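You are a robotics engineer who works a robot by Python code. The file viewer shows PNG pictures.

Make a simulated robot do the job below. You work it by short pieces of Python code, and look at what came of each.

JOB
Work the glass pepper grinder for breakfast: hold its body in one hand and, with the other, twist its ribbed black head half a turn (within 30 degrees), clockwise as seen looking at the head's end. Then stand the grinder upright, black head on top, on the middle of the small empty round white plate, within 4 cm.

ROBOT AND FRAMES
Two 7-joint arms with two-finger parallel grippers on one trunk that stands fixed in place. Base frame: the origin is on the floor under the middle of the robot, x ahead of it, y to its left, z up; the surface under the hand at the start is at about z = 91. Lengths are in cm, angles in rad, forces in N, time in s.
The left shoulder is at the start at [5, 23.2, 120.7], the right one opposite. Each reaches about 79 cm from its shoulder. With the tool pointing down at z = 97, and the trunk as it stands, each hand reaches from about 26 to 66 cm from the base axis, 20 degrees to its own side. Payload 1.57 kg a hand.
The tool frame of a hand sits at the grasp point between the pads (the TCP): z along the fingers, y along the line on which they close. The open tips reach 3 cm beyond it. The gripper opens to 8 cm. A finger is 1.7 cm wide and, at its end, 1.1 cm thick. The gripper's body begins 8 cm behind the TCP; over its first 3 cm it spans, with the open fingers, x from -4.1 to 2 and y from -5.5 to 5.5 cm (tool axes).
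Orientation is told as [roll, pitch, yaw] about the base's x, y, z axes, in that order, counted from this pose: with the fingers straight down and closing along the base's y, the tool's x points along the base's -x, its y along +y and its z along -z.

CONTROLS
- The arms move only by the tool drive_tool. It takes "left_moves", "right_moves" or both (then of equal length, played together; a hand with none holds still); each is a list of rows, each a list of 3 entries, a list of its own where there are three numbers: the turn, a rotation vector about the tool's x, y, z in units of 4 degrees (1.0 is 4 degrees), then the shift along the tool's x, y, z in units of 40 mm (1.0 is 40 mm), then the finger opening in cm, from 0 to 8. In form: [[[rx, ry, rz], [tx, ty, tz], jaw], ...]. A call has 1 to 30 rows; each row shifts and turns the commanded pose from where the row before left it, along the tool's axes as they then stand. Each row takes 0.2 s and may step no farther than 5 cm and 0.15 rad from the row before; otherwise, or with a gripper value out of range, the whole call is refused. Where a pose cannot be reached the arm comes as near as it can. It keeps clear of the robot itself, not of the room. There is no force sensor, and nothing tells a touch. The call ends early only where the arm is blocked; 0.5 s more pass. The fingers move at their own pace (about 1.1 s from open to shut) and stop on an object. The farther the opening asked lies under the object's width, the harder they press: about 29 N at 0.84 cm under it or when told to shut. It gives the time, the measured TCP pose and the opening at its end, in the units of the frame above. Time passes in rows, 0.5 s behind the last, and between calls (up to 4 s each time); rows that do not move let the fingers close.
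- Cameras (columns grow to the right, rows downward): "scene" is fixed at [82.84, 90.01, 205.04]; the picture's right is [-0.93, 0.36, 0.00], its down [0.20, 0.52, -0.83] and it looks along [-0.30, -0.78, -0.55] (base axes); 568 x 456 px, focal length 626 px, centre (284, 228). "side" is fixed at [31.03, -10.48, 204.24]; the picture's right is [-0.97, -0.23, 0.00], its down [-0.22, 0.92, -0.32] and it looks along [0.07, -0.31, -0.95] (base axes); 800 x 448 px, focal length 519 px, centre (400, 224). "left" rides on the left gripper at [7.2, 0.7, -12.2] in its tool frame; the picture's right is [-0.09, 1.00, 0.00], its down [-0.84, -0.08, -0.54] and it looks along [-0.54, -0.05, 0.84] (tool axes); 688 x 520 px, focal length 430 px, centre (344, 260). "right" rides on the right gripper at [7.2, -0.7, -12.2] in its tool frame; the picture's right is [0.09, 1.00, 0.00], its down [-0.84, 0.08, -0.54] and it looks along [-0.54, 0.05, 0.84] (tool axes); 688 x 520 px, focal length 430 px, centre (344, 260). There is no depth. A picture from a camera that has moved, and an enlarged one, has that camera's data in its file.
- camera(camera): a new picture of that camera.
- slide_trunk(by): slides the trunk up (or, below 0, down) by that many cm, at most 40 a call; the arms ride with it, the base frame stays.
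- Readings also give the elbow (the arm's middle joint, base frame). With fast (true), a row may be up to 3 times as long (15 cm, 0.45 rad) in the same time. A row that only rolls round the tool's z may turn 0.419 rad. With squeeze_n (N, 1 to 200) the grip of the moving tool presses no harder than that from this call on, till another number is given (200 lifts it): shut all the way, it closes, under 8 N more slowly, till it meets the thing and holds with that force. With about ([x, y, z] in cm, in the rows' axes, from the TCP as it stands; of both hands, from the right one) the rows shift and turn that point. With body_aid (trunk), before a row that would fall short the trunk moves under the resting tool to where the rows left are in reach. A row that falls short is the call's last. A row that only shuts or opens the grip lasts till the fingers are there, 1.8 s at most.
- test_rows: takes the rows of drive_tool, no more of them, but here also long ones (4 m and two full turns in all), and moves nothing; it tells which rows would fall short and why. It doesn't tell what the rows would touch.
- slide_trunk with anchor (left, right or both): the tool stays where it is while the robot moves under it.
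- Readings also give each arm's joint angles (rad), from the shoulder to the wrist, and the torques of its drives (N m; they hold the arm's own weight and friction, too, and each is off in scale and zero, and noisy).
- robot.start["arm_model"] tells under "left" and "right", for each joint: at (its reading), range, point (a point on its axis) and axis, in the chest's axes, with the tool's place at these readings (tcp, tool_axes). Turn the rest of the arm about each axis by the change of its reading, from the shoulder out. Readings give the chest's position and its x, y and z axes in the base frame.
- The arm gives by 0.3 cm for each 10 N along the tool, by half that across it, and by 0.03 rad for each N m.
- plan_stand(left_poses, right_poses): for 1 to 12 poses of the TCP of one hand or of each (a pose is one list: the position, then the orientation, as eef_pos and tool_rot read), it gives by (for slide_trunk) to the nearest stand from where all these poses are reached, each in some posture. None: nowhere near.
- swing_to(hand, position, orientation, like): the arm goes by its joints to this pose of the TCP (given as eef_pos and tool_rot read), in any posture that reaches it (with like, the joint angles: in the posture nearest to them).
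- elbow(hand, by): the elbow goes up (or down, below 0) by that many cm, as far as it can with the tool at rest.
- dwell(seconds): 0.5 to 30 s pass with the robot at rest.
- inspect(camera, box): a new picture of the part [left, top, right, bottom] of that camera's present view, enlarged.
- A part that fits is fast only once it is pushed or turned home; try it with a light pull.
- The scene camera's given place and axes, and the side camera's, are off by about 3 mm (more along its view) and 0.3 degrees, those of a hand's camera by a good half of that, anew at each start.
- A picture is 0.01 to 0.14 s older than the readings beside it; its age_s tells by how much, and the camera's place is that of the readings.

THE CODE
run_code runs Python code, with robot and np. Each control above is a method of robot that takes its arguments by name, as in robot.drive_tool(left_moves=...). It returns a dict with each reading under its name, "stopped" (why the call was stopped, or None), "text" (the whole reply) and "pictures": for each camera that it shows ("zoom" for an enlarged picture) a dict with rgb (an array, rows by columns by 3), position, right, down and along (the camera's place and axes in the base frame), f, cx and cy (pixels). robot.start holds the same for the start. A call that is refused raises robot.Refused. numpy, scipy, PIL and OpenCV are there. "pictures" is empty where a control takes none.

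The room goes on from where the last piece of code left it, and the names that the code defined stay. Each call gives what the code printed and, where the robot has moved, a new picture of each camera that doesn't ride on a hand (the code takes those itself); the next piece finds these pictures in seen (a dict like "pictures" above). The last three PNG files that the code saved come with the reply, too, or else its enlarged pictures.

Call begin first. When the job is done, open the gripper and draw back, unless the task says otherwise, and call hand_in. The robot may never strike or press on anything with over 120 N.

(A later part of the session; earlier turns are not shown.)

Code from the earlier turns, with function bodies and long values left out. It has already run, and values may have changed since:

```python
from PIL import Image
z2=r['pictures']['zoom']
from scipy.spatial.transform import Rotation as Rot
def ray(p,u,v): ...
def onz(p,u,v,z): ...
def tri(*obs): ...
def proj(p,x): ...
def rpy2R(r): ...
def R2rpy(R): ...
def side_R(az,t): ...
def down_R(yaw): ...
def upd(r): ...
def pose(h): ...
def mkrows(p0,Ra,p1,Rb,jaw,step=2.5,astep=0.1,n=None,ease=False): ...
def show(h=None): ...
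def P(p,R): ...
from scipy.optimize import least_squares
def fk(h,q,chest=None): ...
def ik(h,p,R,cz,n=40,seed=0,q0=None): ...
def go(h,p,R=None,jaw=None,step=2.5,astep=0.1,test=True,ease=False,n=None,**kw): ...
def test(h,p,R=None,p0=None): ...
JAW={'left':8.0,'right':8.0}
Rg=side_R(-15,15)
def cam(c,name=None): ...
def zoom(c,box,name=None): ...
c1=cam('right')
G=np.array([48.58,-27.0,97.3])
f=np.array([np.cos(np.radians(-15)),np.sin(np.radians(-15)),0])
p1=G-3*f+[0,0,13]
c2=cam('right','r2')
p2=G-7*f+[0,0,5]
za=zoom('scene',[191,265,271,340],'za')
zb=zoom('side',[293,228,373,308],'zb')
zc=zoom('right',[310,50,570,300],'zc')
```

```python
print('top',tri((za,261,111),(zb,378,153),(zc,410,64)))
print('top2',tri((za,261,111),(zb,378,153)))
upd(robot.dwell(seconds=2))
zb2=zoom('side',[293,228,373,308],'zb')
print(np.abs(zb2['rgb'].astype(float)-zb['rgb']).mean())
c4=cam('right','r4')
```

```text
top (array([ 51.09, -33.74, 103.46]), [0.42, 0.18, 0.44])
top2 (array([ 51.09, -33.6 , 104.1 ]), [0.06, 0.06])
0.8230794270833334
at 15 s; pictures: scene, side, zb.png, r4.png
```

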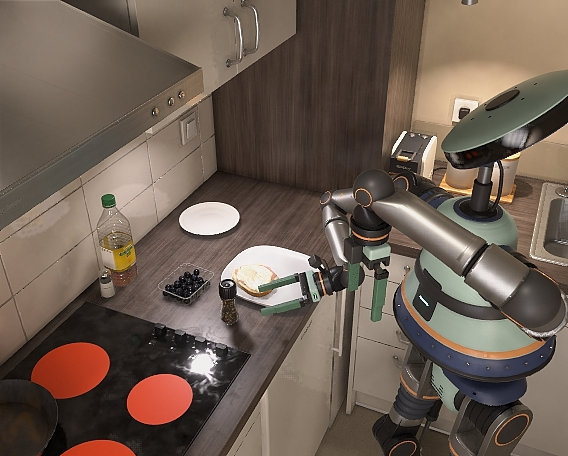

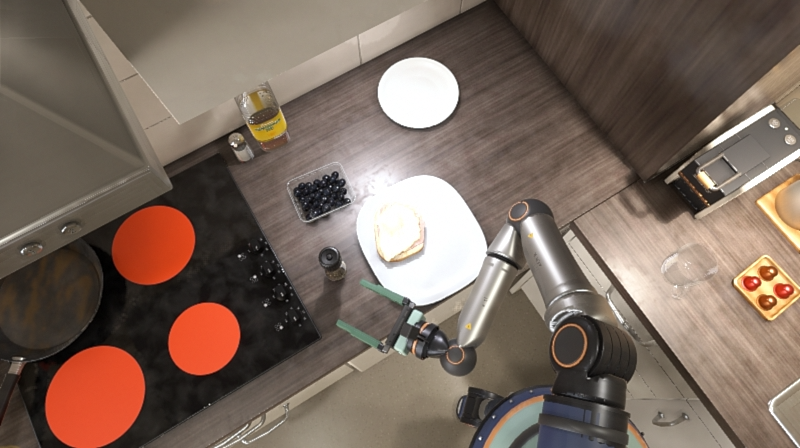

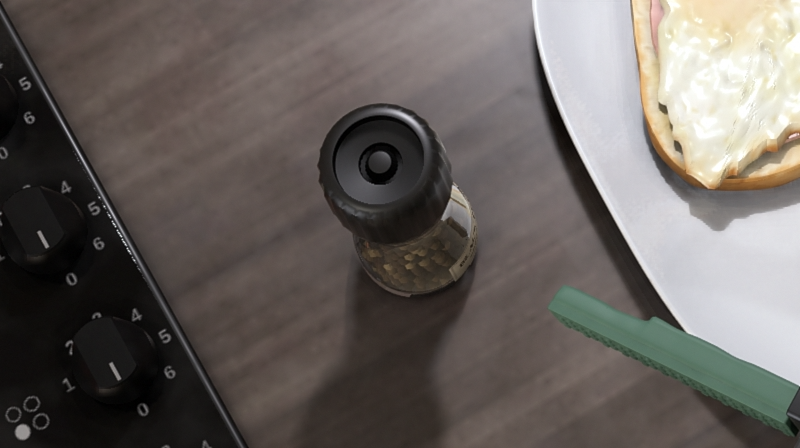

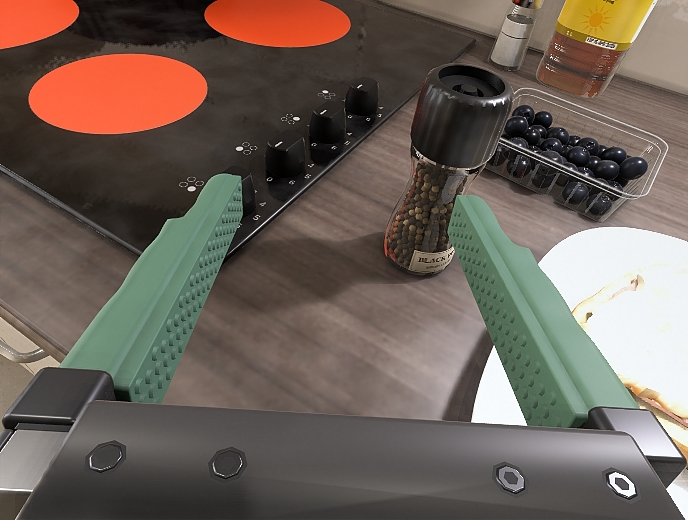

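```python
def fdir(az): return np.array([np.cos(np.radians(az)),np.sin(np.radians(az)),0])
G=np.array([51.1,-33.7,97.0]);AZ=-33;Rg=side_R(AZ,15);f=fdir(AZ)
p3=G-8*f+[0,0,4]
test('right',p3,Rg)
go('right',p3,Rg,step=1.5,astep=0.06)
c5=cam('right','r5')
z5=zoom('right',[200,30,520,330],'z5')
```

```text
every row is in reach
right [44.27, -29.57, 101.04] [-0.005, 1.309, 2.556] w 7.99 q [0.579, 0.887, -1.253, 2.206, -0.483, -1.792, -1.463] tau [7.01, 4.06, 3.96, 3.59, -0.82, 0.07, -0.01] elb [16.33, -45.02, 109.24]
t 16.7 chest [0.08, 0.05, 125.57] stopped None
at 17 s; pictures: scene, side, r5.png, z5.png
```

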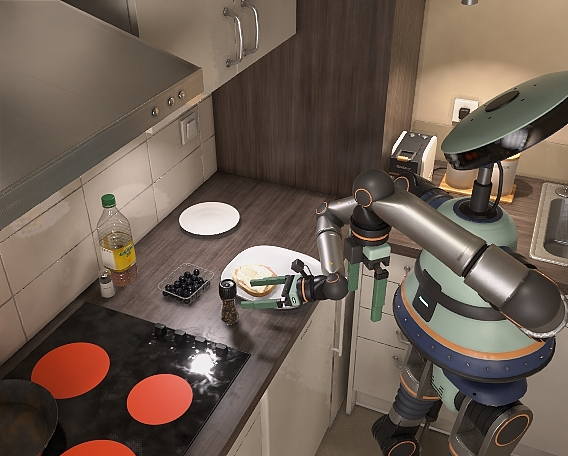

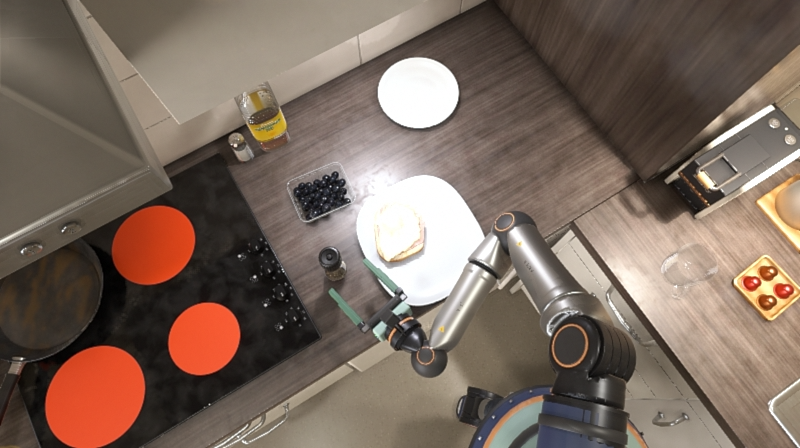

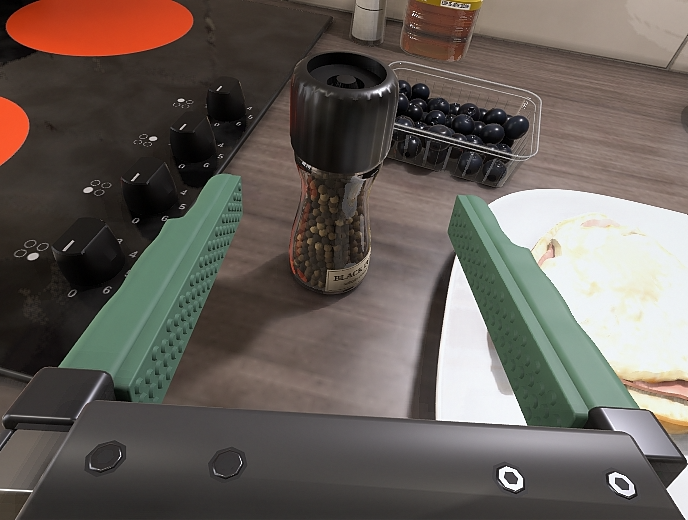

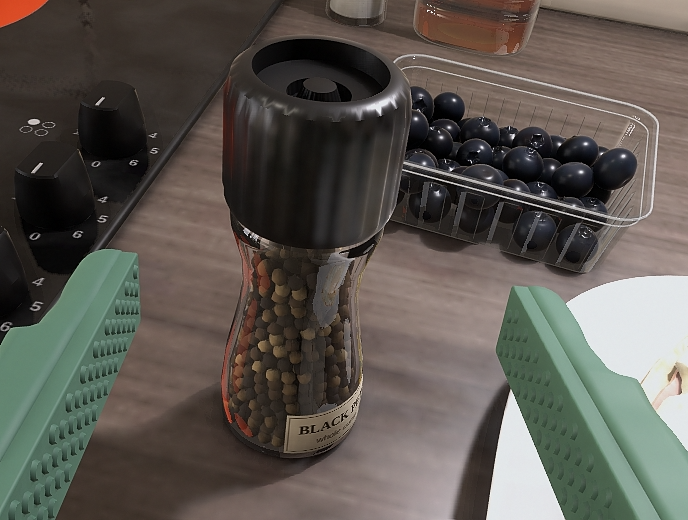

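```python
print('knob hand',tri((z5,321,85),(zc,405,79)))
print('knob fixed',tri((za,261,118),(zb,379,161)))
print('knob all',tri((z5,321,85),(zc,405,79),(zb,379,161)))
print('knob old',tri((c2,336,301),(robot.start['pictures']['right'],366,291)), tri((c2,336,301),(z2,385,200)))
for k in (z5,zc): print(k['position'])
import cv2
def circ(p,c,r,n=72):
    a=np.linspace(0,2*np.pi,n);return np.array([proj(p,np.array(c)+r*np.array([np.cos(t),np.sin(t),0])) for t in a])
def overlay(p,items,name,sc=2):
    im=cv2.resize(p['rgb'],None,fx=sc,fy=sc,interpolation=cv2.INTER_CUBIC).copy()
    for pts,col in items:
        cv2.polylines(im,[np.round(np.array(pts)*sc).astype(np.int32)],False,col,1,cv2.LINE_AA)
    Image.fromarray(im).save(name+'.png')
def fitcirc(obs,x0):
    # obs: list of (pic,[(u,v)...]); horizontal circle cx,cy,z,r
    def f(x):
        e=[]
        for p,uv in obs:
            for u,v in uv:
                q=onz(p,u,v,x[2]);e.append(np.hypot(q[0]-x[0],q[1]-x[1])-x[3])
        return e
    s=least_squares(f,x0);return s.x,np.abs(s.fun).max()
b=z5['rgb'].astype(float);Image.fromarray(cv2.resize((255*(b/255)**0.6).astype(np.uint8)[20:480,180:460],None,fx=2,fy=2,interpolation=cv2.INTER_CUBIC)).save('b5.png')
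```

```text
knob hand (array([ 50.88, -33.46, 102.91]), [0.13, 0.13])
knob fixed (array([ 51.08, -33.42, 103.83]), [0.01, 0.01])
knob all (array([ 51.29, -33.71, 102.7 ]), [0.14, 0.12, 0.04])
knob old (array([ 47.95, -26.83, 103.49]), [0.07, 0.07]) (array([ 48.93, -27.21, 101.99]), [0.04, 0.04])
[ 36.33 -23.58 111.17]
[ 32.61 -21.67 112.23]
at 17 s; pictures: b5.png
```

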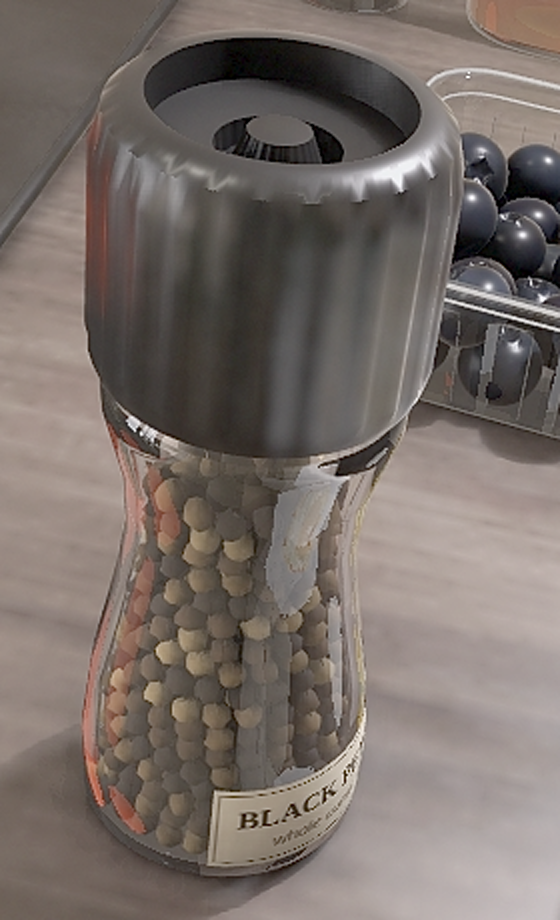

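```python
B=lambda L:[(180+x/2,20+y/2) for x,y in L]
print(zb['f'])
x,e=fitcirc([(z5,B([(145,88),(190,48),(275,37),(360,60),(420,118),(380,157),(290,167),(190,138)])),(zc,[(340,51),(380,32),(430,36),(478,73),(450,97),(385,89)]),(zb,[(333,158),(378,113),(425,160),(380,205)])],[51,-33.7,103,1.6]);print('rim',x,e)
ax=x[:2]
def on_cyl(p,u,v,ax,r):
    o,d=ray(p,u,v);oo=o[:2]-ax;a=d[:2]@d[:2];b_=2*oo@d[:2];c=oo@oo-r*r
    t=(-b_-np.sqrt(max(b_*b_-4*a*c,0)))/2/a;return o+t*d
def sil(p,u,v,ax):
    o,d=ray(p,u,v);t=((ax-o[:2])@d[:2])/(d[:2]@d[:2]);q=o+t*d;return round(q[2],2),round(np.linalg.norm(q[:2]-ax),2)
for L,Rr in [((86,200),(458,215)),((87,310),(440,345)),((105,410),(402,435)),((124,500),(365,520)),((118,560),(360,580)),((100,640),(365,660)),((84,730),(366,730))]:
    print(sil(z5,*B([L])[0],ax),sil(z5,*B([Rr])[0],ax))
print('head bottom',on_cyl(z5,*B([(255,456)])[0],ax,2.25))
for r_ in (1.9,2.1,2.3):print('base',r_,on_cyl(z5,*B([(220,876)])[0],ax,r_))
# counter height from stove corner and digits
print(tri((c2,199,402),(c4,222,262)))
print(tri((c2,465,110),(c4,475,41),(c5,333,14),(c1,450,185)))
print(tri((c2,243,249),(c4,239,148),(c5,87,192),(c1,239,350)))
print(tri((c2,281,214),(c4,296,120),(c5,152,139),(c1,287,307)))
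```

```text
2906.2
rim [ 51.24 -33.7  103.13   1.69] 0.2704083488741287
(np.float64(101.81), np.float64(2.31)) (np.float64(102.12), np.float64(2.4))
(np.float64(100.25), np.float64(2.3)) (np.float64(100.28), np.float64(2.49))
(np.float64(98.65), np.float64(2.06)) (np.float64(98.74), np.float64(2.2))
(np.float64(97.03), np.float64(1.77)) (np.float64(97.1), np.float64(1.88))
(np.float64(95.86), np.float64(1.85)) (np.float64(95.93), np.float64(1.96))
(np.float64(94.17), np.float64(2.13)) (np.float64(94.3), np.float64(2.26))
(np.float64(92.05), np.float64(2.4)) (np.float64(92.71), np.float64(2.49))
head bottom [ 49.31 -32.53  99.58]
base 1.9 [ 49.56 -32.8   90.28]
base 2.1 [ 49.4  -32.69  90.54]
base 2.3 [ 49.23 -32.57  90.8 ]
(array([ 47.1 , -20.02,  96.57]), [0.65, 0.65])
(array([ 85.51, -54.42,  91.73]), [0.37, 0.42, 0.45, 0.16])
(array([ 63.57, -22.39,  91.61]), [0.34, 0.1, 0.08, 0.16])
(array([ 67.92, -27.45,  91.52]), [0.8, 0.24, 0.36, 0.29])
at 17 s; pictures: none, as the robot has not moved
```

```python
G=np.array([51.2,-33.75,96.5]);Rg=side_R(AZ,17)
go('right',G-3*Rg[:,2]+[0,0,0.5],Rg,step=1.2,astep=0.05)
c6=cam('right','r6')
z6=zoom('scene',[200,250,330,350],'z6')
z7=zoom('side',[290,220,430,350],'z7')
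```

```text
right [49.06, -32.37, 97.95] [-0.007, 1.275, 2.564] w 7.99 q [0.604, 0.894, -1.211, 2.002, -0.398, -1.578, -1.41] tau [8.05, 4.55, 4.58, 3.68, -0.78, -0.02, -0.02] elb [17.06, -45.15, 109.64]
t 18.3 chest [0.09, 0.04, 125.57] stopped None
at 18 s; pictures: scene, side, r6.png, z6.png, z7.png
```

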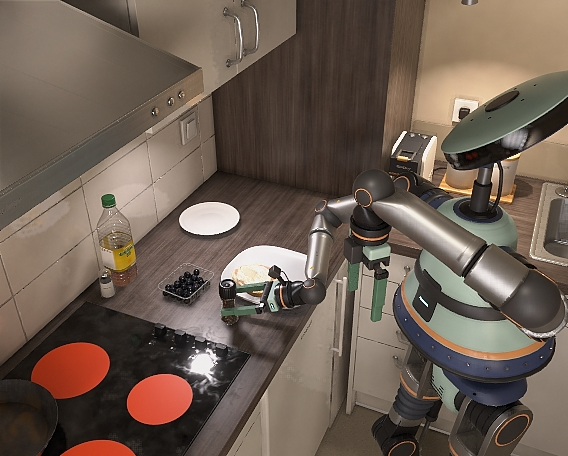

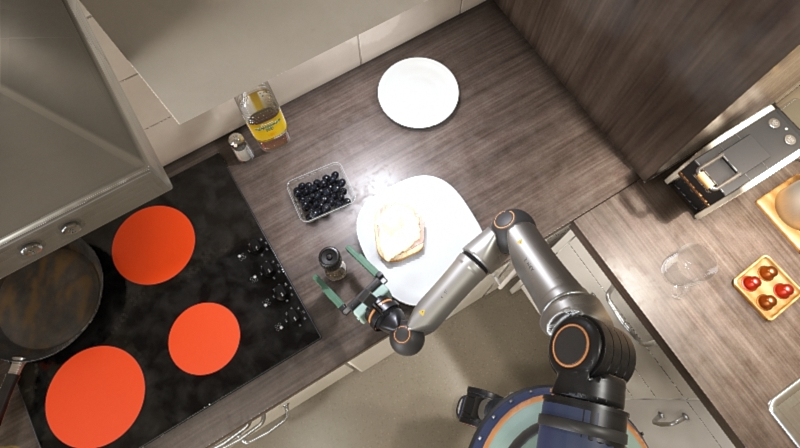

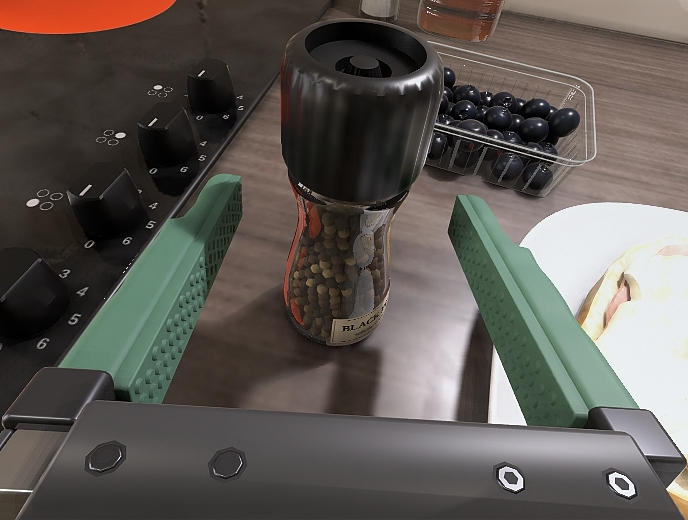

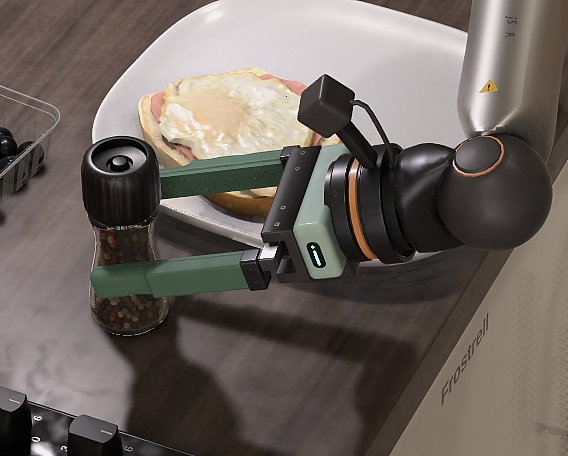

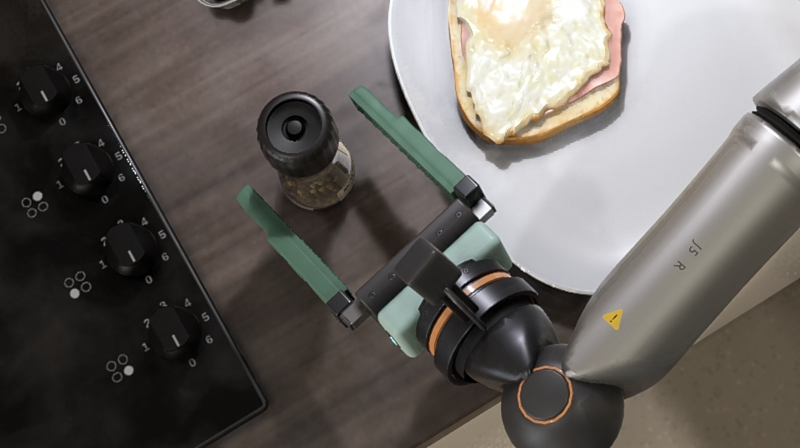

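```python
k,e=tri((c6,364,61),(z5,321,85),(zc,405,79),(z7,294,128));print(k,e)
print(tri((c6,364,61),(z5,321,85)),tri((c6,364,61),(z7,294,128)))
p,R=pose('right');print('knob in tool',R.T@(onz(c6,364,61,102.7)-p), onz(c6,364,61,102.7))
for L,Rr in [((281,75),(443,90)),((297,225),(391,232)),((283,295),(390,300))]: print(sil(c6,*L,k[:2]),sil(c6,*Rr,k[:2]))
G=np.array([k[0],k[1],96.5])
go('right',G,Rg,step=0.8,astep=0.05)
c7=cam('right','r7')
z6=zoom('scene',[200,250,330,350],'z6')
z7=zoom('side',[290,220,430,350],'z7')
```

```text
[ 51.21 -33.69 102.74] [0.13, 0.12, 0.14, 0.12]
(array([ 50.29, -33.16, 103.28]), [0.04, 0.04]) (array([ 51.2 , -33.69, 102.76]), [0.12, 0.12])
knob in tool [5.32 0.07 1.15] [ 51.25 -33.87 102.7 ]
(np.float64(102.26), np.float64(2.22)) (np.float64(102.45), np.float64(2.49))
(np.float64(96.11), np.float64(1.74)) (np.float64(96.41), np.float64(2.02))
(np.float64(91.52), np.float64(2.39)) (np.float64(92.28), np.float64(2.72))
right [51.08, -33.58, 96.33] [-0.006, 1.275, 2.554] w 7.99 q [0.614, 0.871, -1.206, 1.885, -0.396, -1.494, -1.384] tau [8.54, 4.31, 4.64, 3.6, -0.84, -0.08, -0.05] elb [17.37, -44.6, 109.63]
t 19.5 chest [0.09, 0.05, 125.57] stopped None
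at 20 s; pictures: scene, side, r7.png, z6.png, z7.png
```

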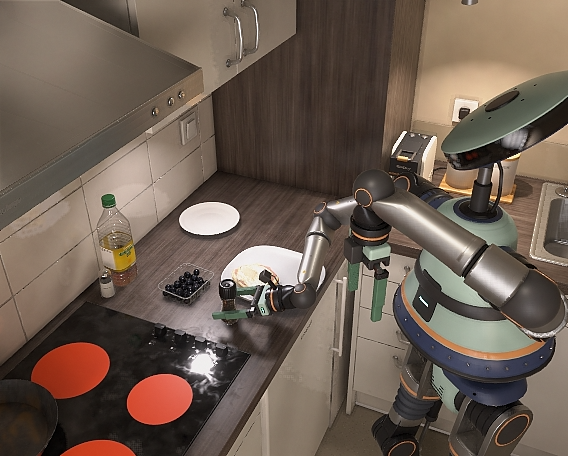

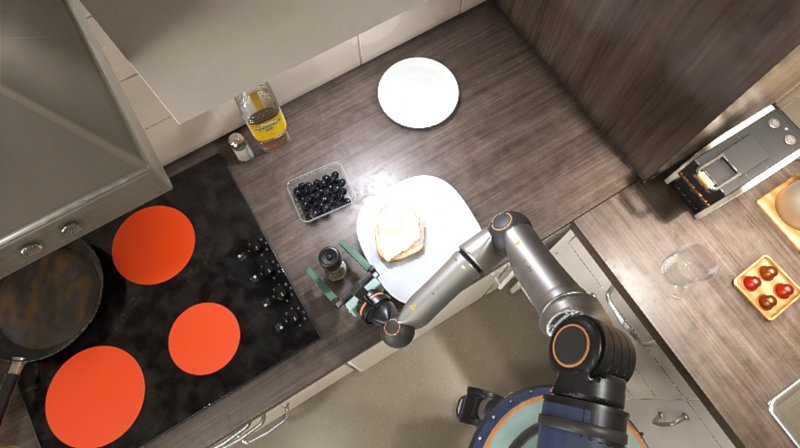

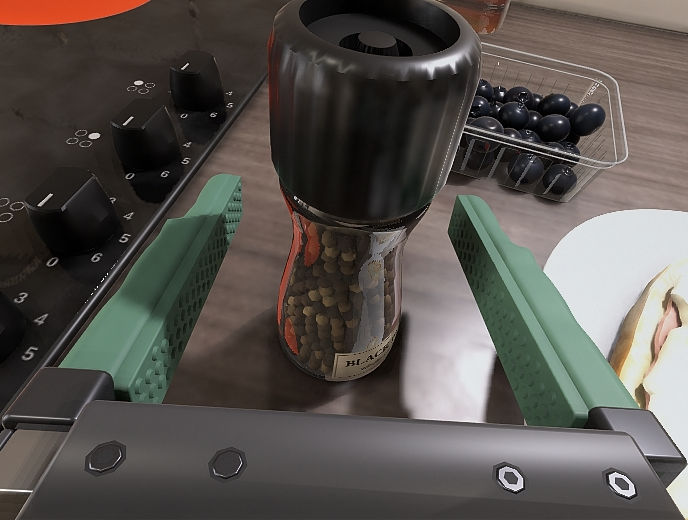

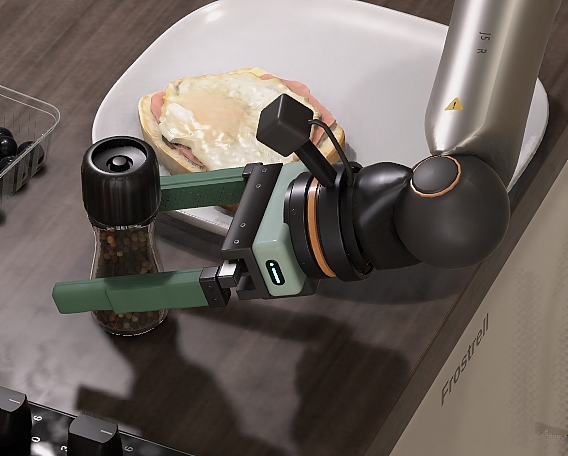

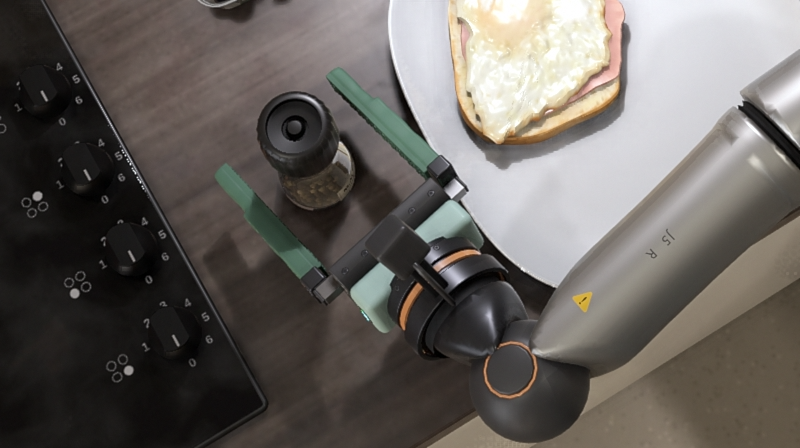

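```python
def grip(h,vals,**kw):
    JAW[h]=vals[-1]
    r=upd(robot.drive_tool(**{h+'_moves':[[[0,0,0],[0,0,0],float(v)] for v in vals]},**kw));show(h);return r
grip('right',[6.5,5.2,4.6,4.2,3.8,3.4,3.0,2.5,2.0])
c8=cam('right','r8')
z6=zoom('scene',[200,250,330,350],'z6')
z7=zoom('side',[290,220,430,350],'z7')
```

```text
right [51.08, -33.57, 96.33] [-0.006, 1.275, 2.555] w 3.73 q [0.614, 0.871, -1.206, 1.885, -0.394, -1.494, -1.384] tau [8.65, 4.23, 4.59, 3.29, -0.84, -0.11, 0.01] elb [17.37, -44.6, 109.63]
t 22.3 chest [0.09, 0.05, 125.57] stopped None
at 22 s; pictures: scene, side, r8.png, z6.png, z7.png
```

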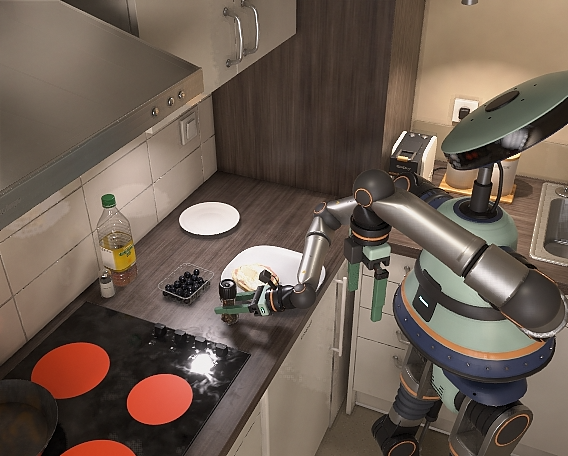

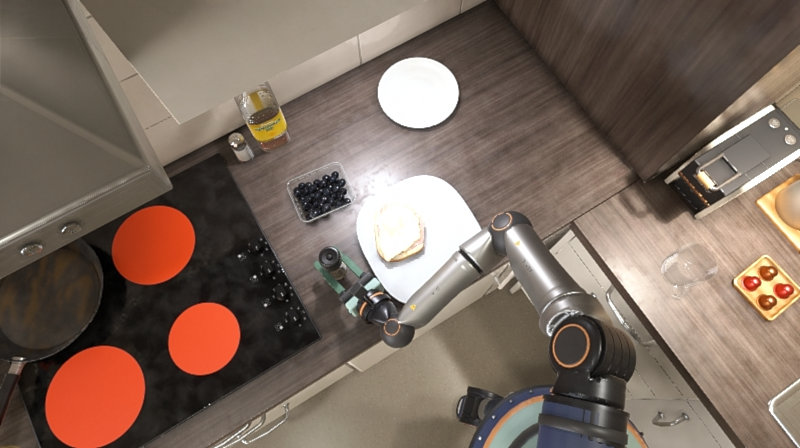

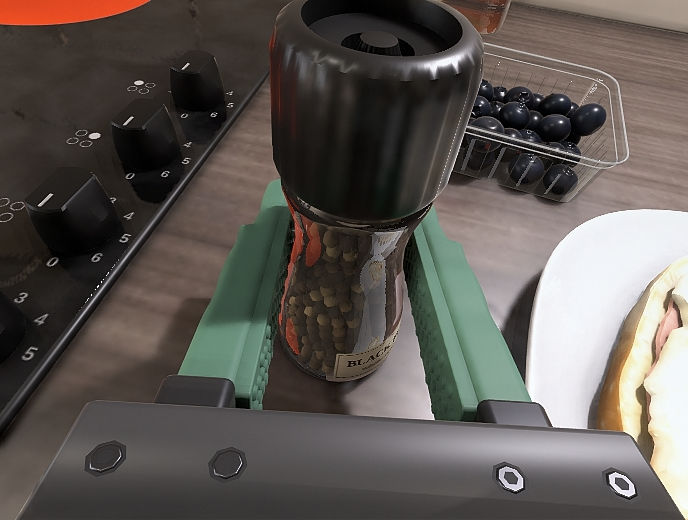

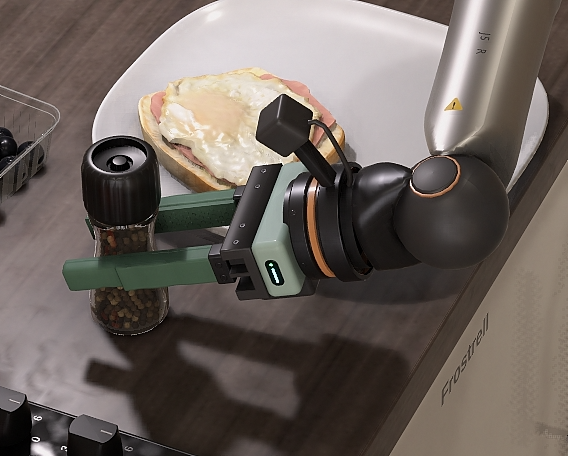

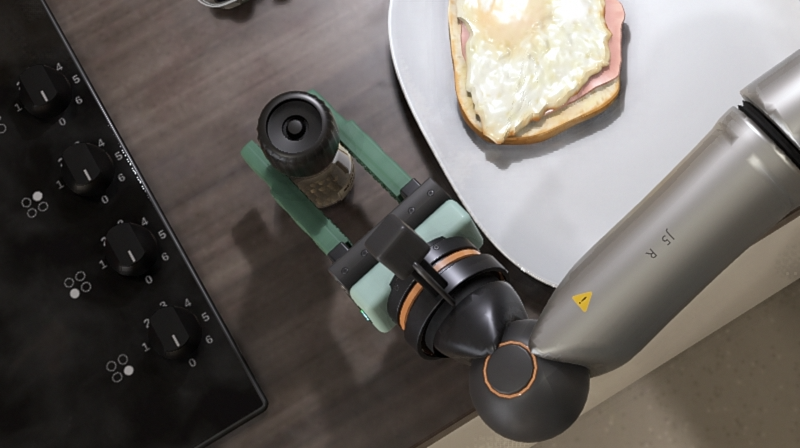

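```python
pG,RG=pose('right')
up_t=RG.T@np.array([0,0,1.]);print(up_t)
knob_t=RG.T@(np.array([51.21,-33.72,102.72])-pG);print(knob_t)
go('right',pG+[0,0,8],RG,step=1.2,ease=True)
c9=cam('right','r9')
```

```text
[ 0.96 -0.   -0.29]
[ 6.17  0.04 -1.68]
right [50.96, -33.57, 104.42] [-0.002, 1.274, 2.559] w 3.73 q [0.712, 0.939, -1.114, 2.075, -0.248, -1.599, -1.55] tau [10.04, 4.71, 5.72, 3.53, -1.18, 0.13, 0.0] elb [17.96, -45.63, 111.97]
t 24.2 chest [0.11, 0.04, 125.57] stopped None
at 24 s; pictures: scene, side, r9.png
```

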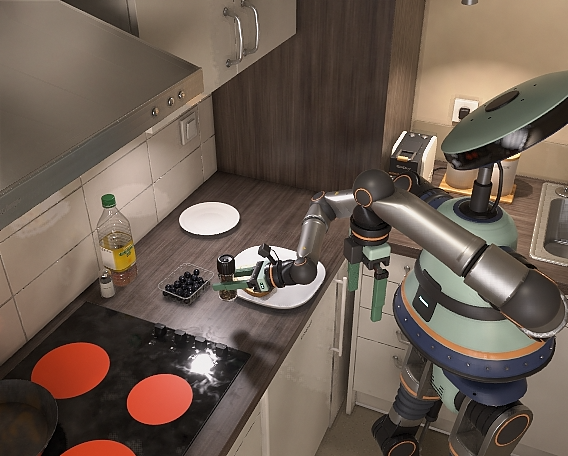

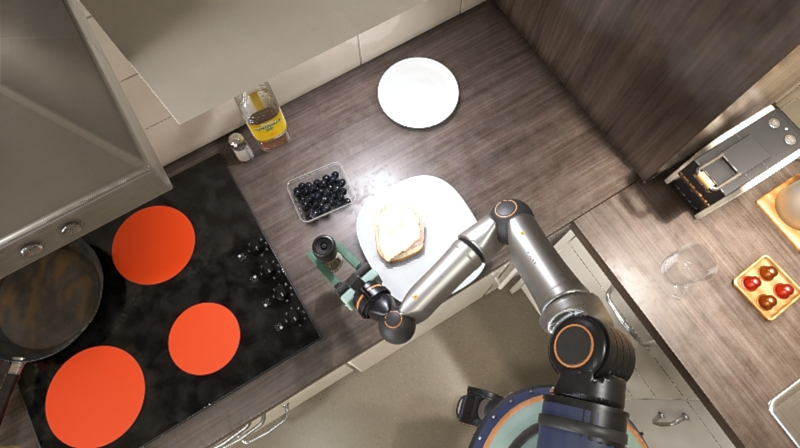

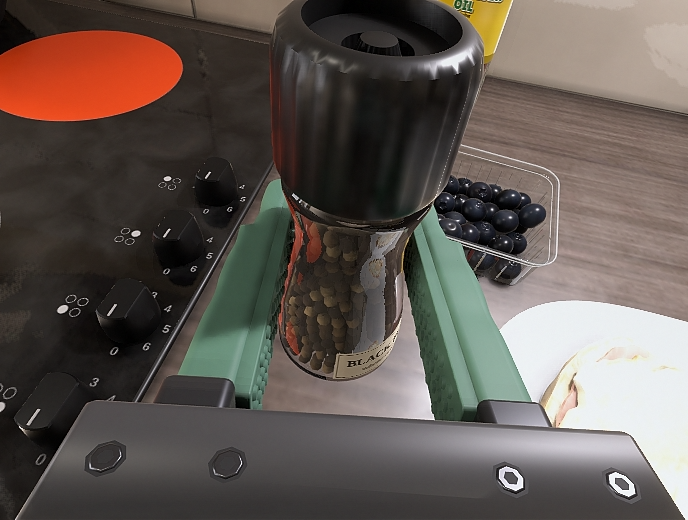

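```python
def Rz(d): return Rot.from_euler('z',d,degrees=True).as_matrix()
pT=np.array([46,-8,103.]);RT=Rz(43)@RG
test('right',pT,RT)
go('right',pT,RT,step=2,astep=0.07,ease=True)
c10=cam('right','r10')
for y in (250,160,70):
    o=ik('left',pT+[0,0,7],down_R(y),125.6,n=6,q0=np.array([1.85,0,-1.65,1.22,-1.28,1.6,-1.93+np.radians(y)]))
    for mg,q in o[:2]: print(y,'   ',round(mg,2),q,'elb',fk('left',q)[2][3])
```

```text
every row is in reach
right [46.0, -7.99, 102.89] [0.015, 1.277, -2.955] w 3.73 q [0.745, 0.654, -1.4, 2.217, -0.4, -1.339, -1.745] tau [9.5, 1.55, 5.04, 4.74, -1.09, 0.18, -0.05] elb [21.94, -39.56, 107.88]
t 27.4 chest [0.11, 0.05, 125.59] stopped None
250     0.28 [ 1.72 -0.12 -1.6   1.08 -1.42  1.6   2.42] elb [ 33.82  17.8  129.78]
250     0.28 [ 1.69 -0.12 -1.55  1.08 -1.47  1.63  2.42] elb [ 33.9   17.79 129.11]
160     0.28 [ 1.68 -0.12 -1.54  1.08 -1.49  1.64  0.85] elb [ 33.94  17.79 128.82]
160     0.28 [ 1.65 -0.12 -1.48  1.08 -1.54  1.68  0.85] elb [ 34.01  17.74 127.95]
70     0.23 [ 1.55 -0.14 -1.33  1.08 -1.7   1.77 -0.72] elb [ 34.03  17.36 125.5 ]
at 27 s; pictures: scene, side, r10.png
```

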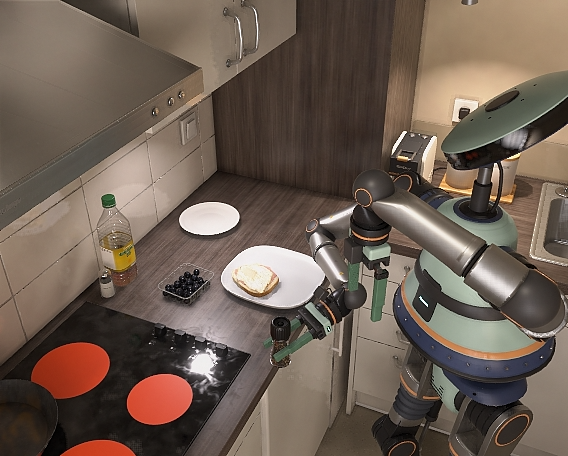

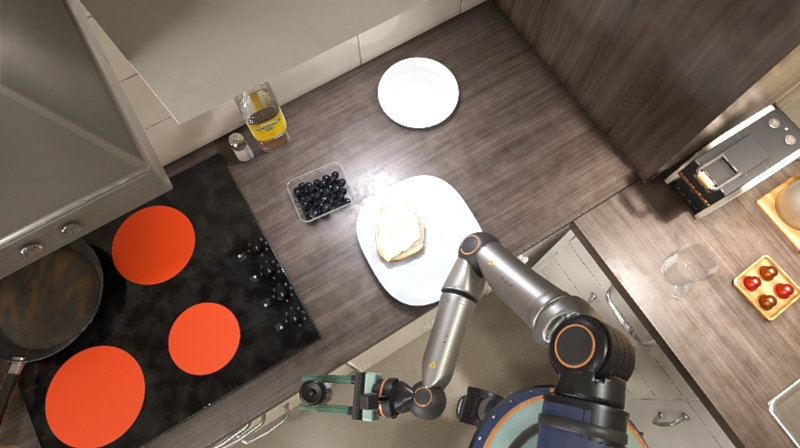

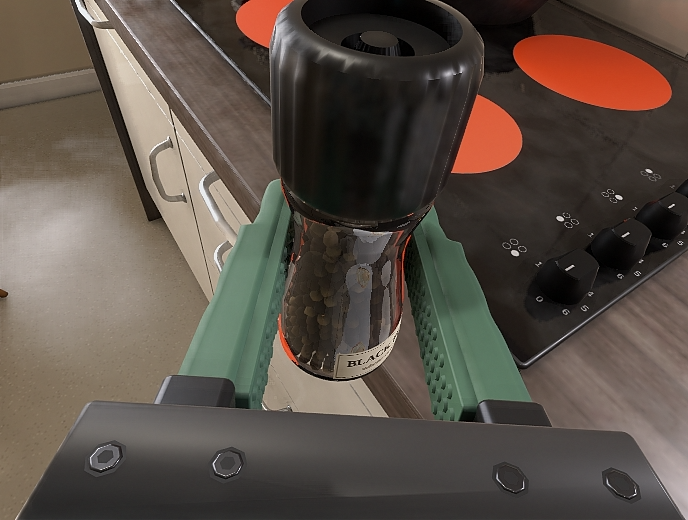

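```python
go('left',[43,4,127],down_R(0))
def rollrows(deg,n,jaw): return [[[0,0,deg/4/n],[0,0,0],float(jaw)] for _ in range(n)]
rows=rollrows(-245,20,8)
print(robot.test_rows(left_moves=rows)['text'])
```

```text
left [42.98, 4.02, 127.03] [-0.002, 0.002, 0.002] w 7.99 q [2.225, 0.229, -1.756, 1.326, -0.948, 1.705, -2.061] tau [10.21, 2.44, 4.51, -2.97, -0.16, -0.1, 0.07] elb [28.31, 27.97, 143.43]
t 29.1 chest [0.1, -0.0, 125.82] stopped None
every row is in reach
at 29 s; pictures: scene, side
```

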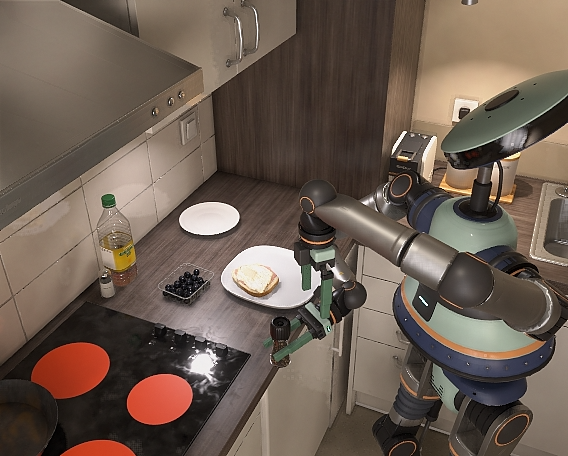

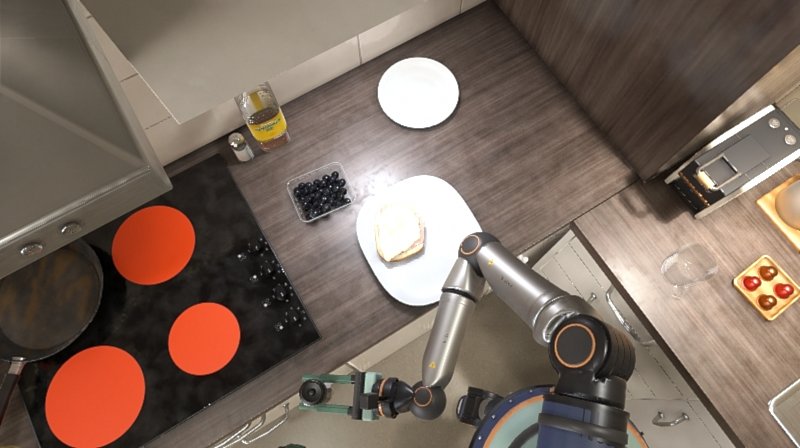

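```python
pr,Rr_=pose('right');K=pr+Rr_@knob_t;U=Rr_@up_t;print('knob',K,'axis',U)
upd(robot.drive_tool(left_moves=rollrows(-65,6,8)));show('left')
go('left',K+[0,0,9],down_R(65),step=2,ease=True)
lA=cam('left','lA');sA=pose('left');rA=pose('right')
upd(robot.drive_tool(left_moves=rollrows(-90,8,8)));show('left')
lM=cam('left','lM');sM=pose('left');rM=pose('right')
upd(robot.drive_tool(left_moves=rollrows(-90,8,8)));show()
lB=cam('left','lB');sB=pose('left');rB=pose('right')
print(proj(lA,K),proj(lM,K),proj(lB,K))
```

```text
knob [ 46.14  -8.   109.33] axis [-0.    0.01  1.  ]
left [43.07, 4.25, 126.97] [0.004, 0.0, 1.139] w 7.99 q [2.351, 0.195, -1.955, 1.328, -0.789, 1.604, -1.011] tau [10.09, 2.87, 4.08, -3.8, -0.03, -0.06, 0.09] elb [26.32, 27.38, 145.74]
t 30.8 chest [0.08, -0.1, 125.65] stopped None
left [45.97, -8.07, 118.47] [-0.002, -0.001, 1.13] w 7.99 q [2.108, -0.201, -1.963, 0.951, -0.859, 1.517, -0.99] tau [11.26, 4.94, 3.56, -3.35, -0.12, -0.11, 0.11] elb [30.12, 15.39, 139.91]
t 32.9 chest [0.07, -0.1, 125.66] stopped None
left [46.22, -8.24, 118.3] [-0.006, 0.001, 2.704] w 7.99 q [2.18, -0.244, -2.11, 0.939, -0.695, 1.464, 0.524] tau [11.38, 5.08, 3.23, -3.98, -0.06, -0.06, 0.11] elb [28.63, 14.34, 141.31]
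t 34.9 chest [0.08, -0.1, 125.62] stopped None
left [46.01, -8.09, 118.55] [0.001, 0.0, -2.008] w 7.99 q [2.175, -0.241, -2.1, 0.942, -0.703, 1.463, 2.1] tau [10.37, 4.63, 2.72, -4.24, -0.09, 0.08, 0.0] elb [28.8, 14.45, 141.05]
right [46.12, -7.83, 102.96] [0.015, 1.277, -2.956] w 3.73 q [0.742, 0.654, -1.403, 2.213, -0.405, -1.337, -1.742] tau [9.03, 1.24, 4.93, 4.55, -1.12, 0.25, -0.03] elb [21.9, -39.61, 107.82]
t 36.9 chest [-0.09, -0.01, 125.77] stopped None
[342.83 153.3 ] [339.6  152.93] [343.99 148.4 ]
at 37 s; pictures: scene, side, lA.png, lM.png, lB.png
```

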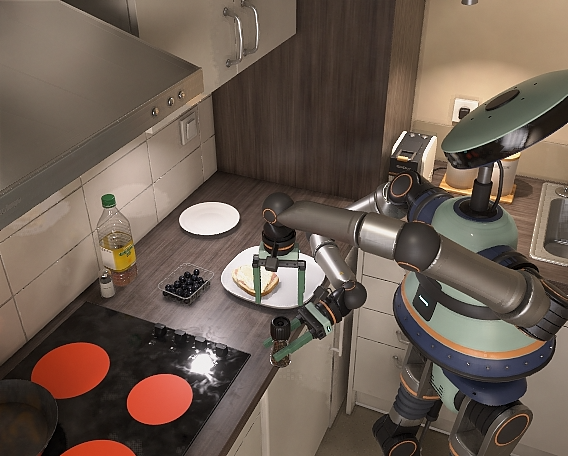

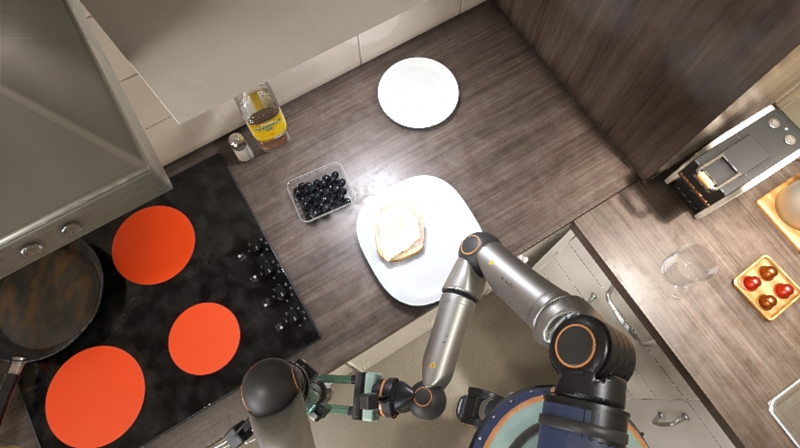

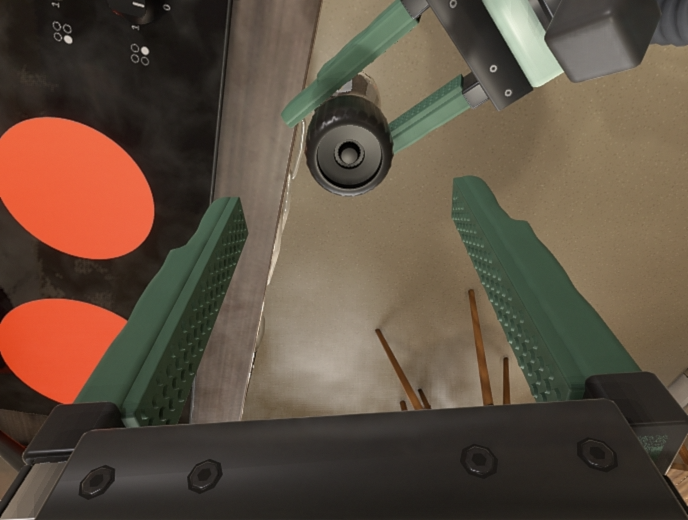

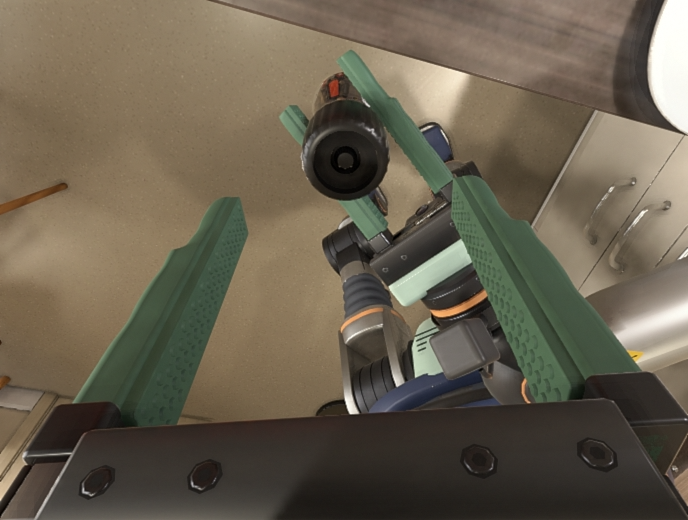

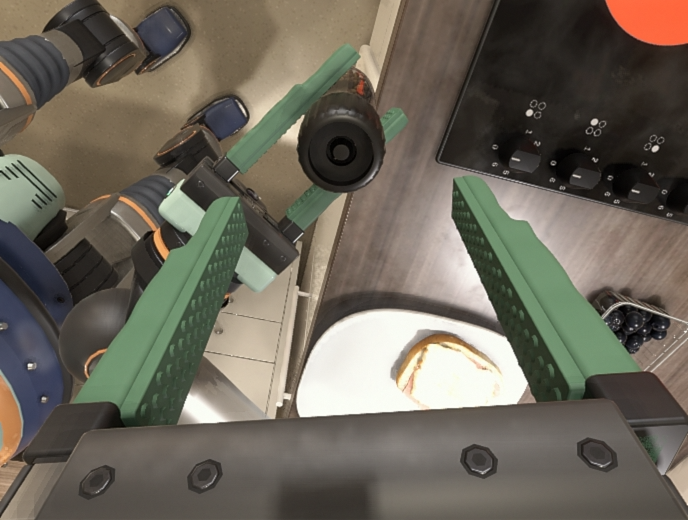

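```python
print(tri((lA,349,155),(lM,346,160),(lB,341,151)))
for p_,uv,s in ((lA,(349,155),sA),(lM,(346,160),sM),(lB,(341,151),sB)): print(onz(p_,*uv,109.2),onz(p_,*uv,109.2)-s[0])
def rel(h,d,rv=(0,0,0),n=None,jaw=None,**kw):
    p0,Ra=pose(h);Rb=Rot.from_rotvec(rv).as_matrix()@Ra
    if jaw is None: jaw=JAW[h]
    JAW[h]=jaw
    rows=mkrows(p0,Ra,p0+np.array(d,float),Rb,jaw,1.0,0.05,n=n)
    r=upd(robot.drive_tool(**{h+'_moves':rows},**kw));show(h);return r
rel('left',[-0.2,0.16,-4.5])
lC=cam('left','lC');rC=cam('right','rC')
zs=zoom('scene',[230,260,350,380],'zs')
```

```text
(array([ 45.87,  -8.  , 109.68]), [0.12, 0.19, 0.14])
[ 45.94  -7.73 109.2 ] [-0.03  0.34 -9.27]
[ 45.61  -8.07 109.2 ] [-0.61  0.17 -9.1 ]
[ 45.92  -8.08 109.2 ] [-0.09  0.01 -9.35]
left [45.77, -8.03, 113.89] [0.002, 0.0, -2.013] w 7.99 q [2.115, -0.213, -2.108, 1.051, -0.768, 1.358, 2.15] tau [11.43, 4.64, 3.27, -3.72, -0.14, -0.03, 0.07] elb [29.91, 15.2, 139.45]
t 38.4 chest [0.1, 0.07, 125.56] stopped None
at 38 s; pictures: scene, side, lC.png, rC.png, zs.png
```

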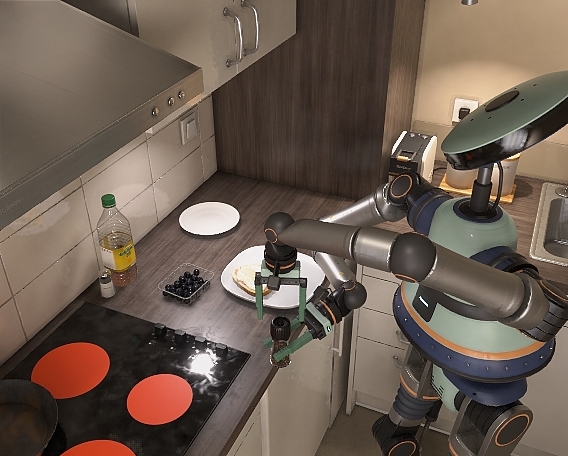

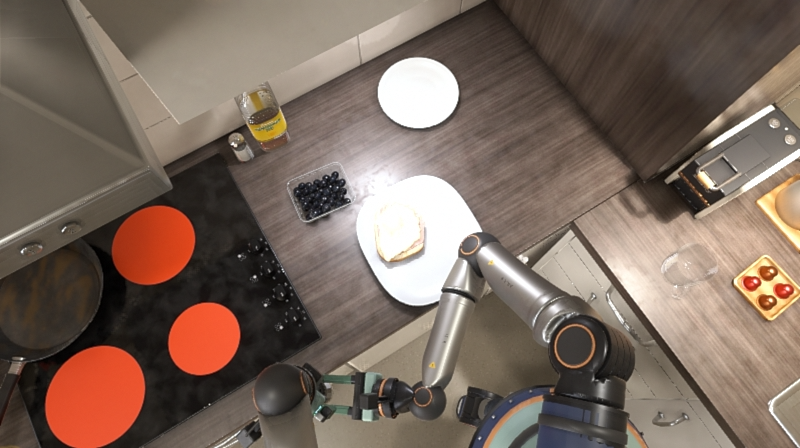

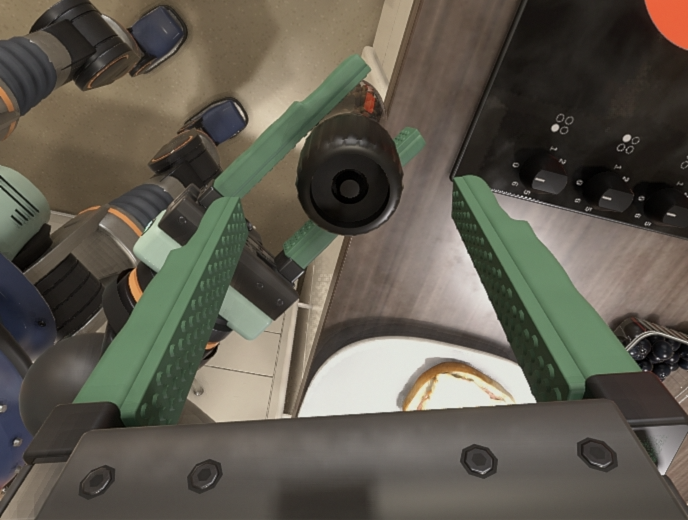

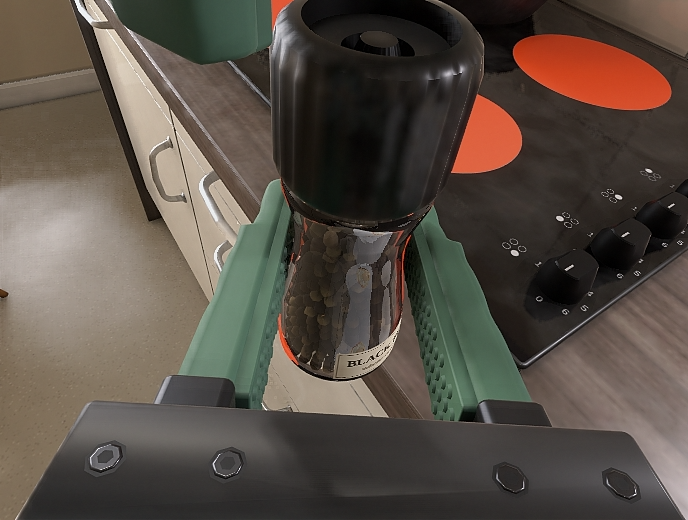

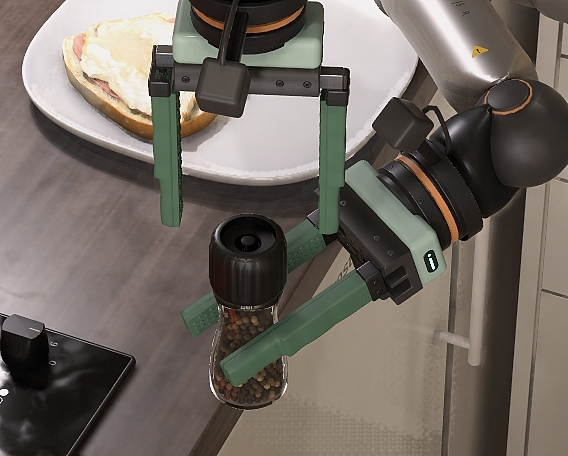

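```python
rel('left',[0,0,-4.05],jaw=6.6,n=6)
lD=cam('left','lD');rD=cam('right','rD')
zs=zoom('scene',[230,270,340,380],'zs')
p,R=pose('left');print('knob in left tool',R.T@(onz(lC,349,188,109.4)-np.array([45.77,-8.03,113.89])))
```

```text
left [45.81, -7.97, 109.78] [0.0, 0.0, -2.013] w 6.59 q [2.025, -0.201, -2.094, 1.086, -0.867, 1.304, 2.194] tau [11.34, 3.77, 3.68, -3.67, -0.13, -0.1, 0.09] elb [31.23, 15.78, 137.02]
t 40.0 chest [-0.01, 0.09, 125.54] stopped None
knob in left tool [0.15 0.23 4.49]
at 40 s; pictures: scene, side, lD.png, rD.png, zs.png
```

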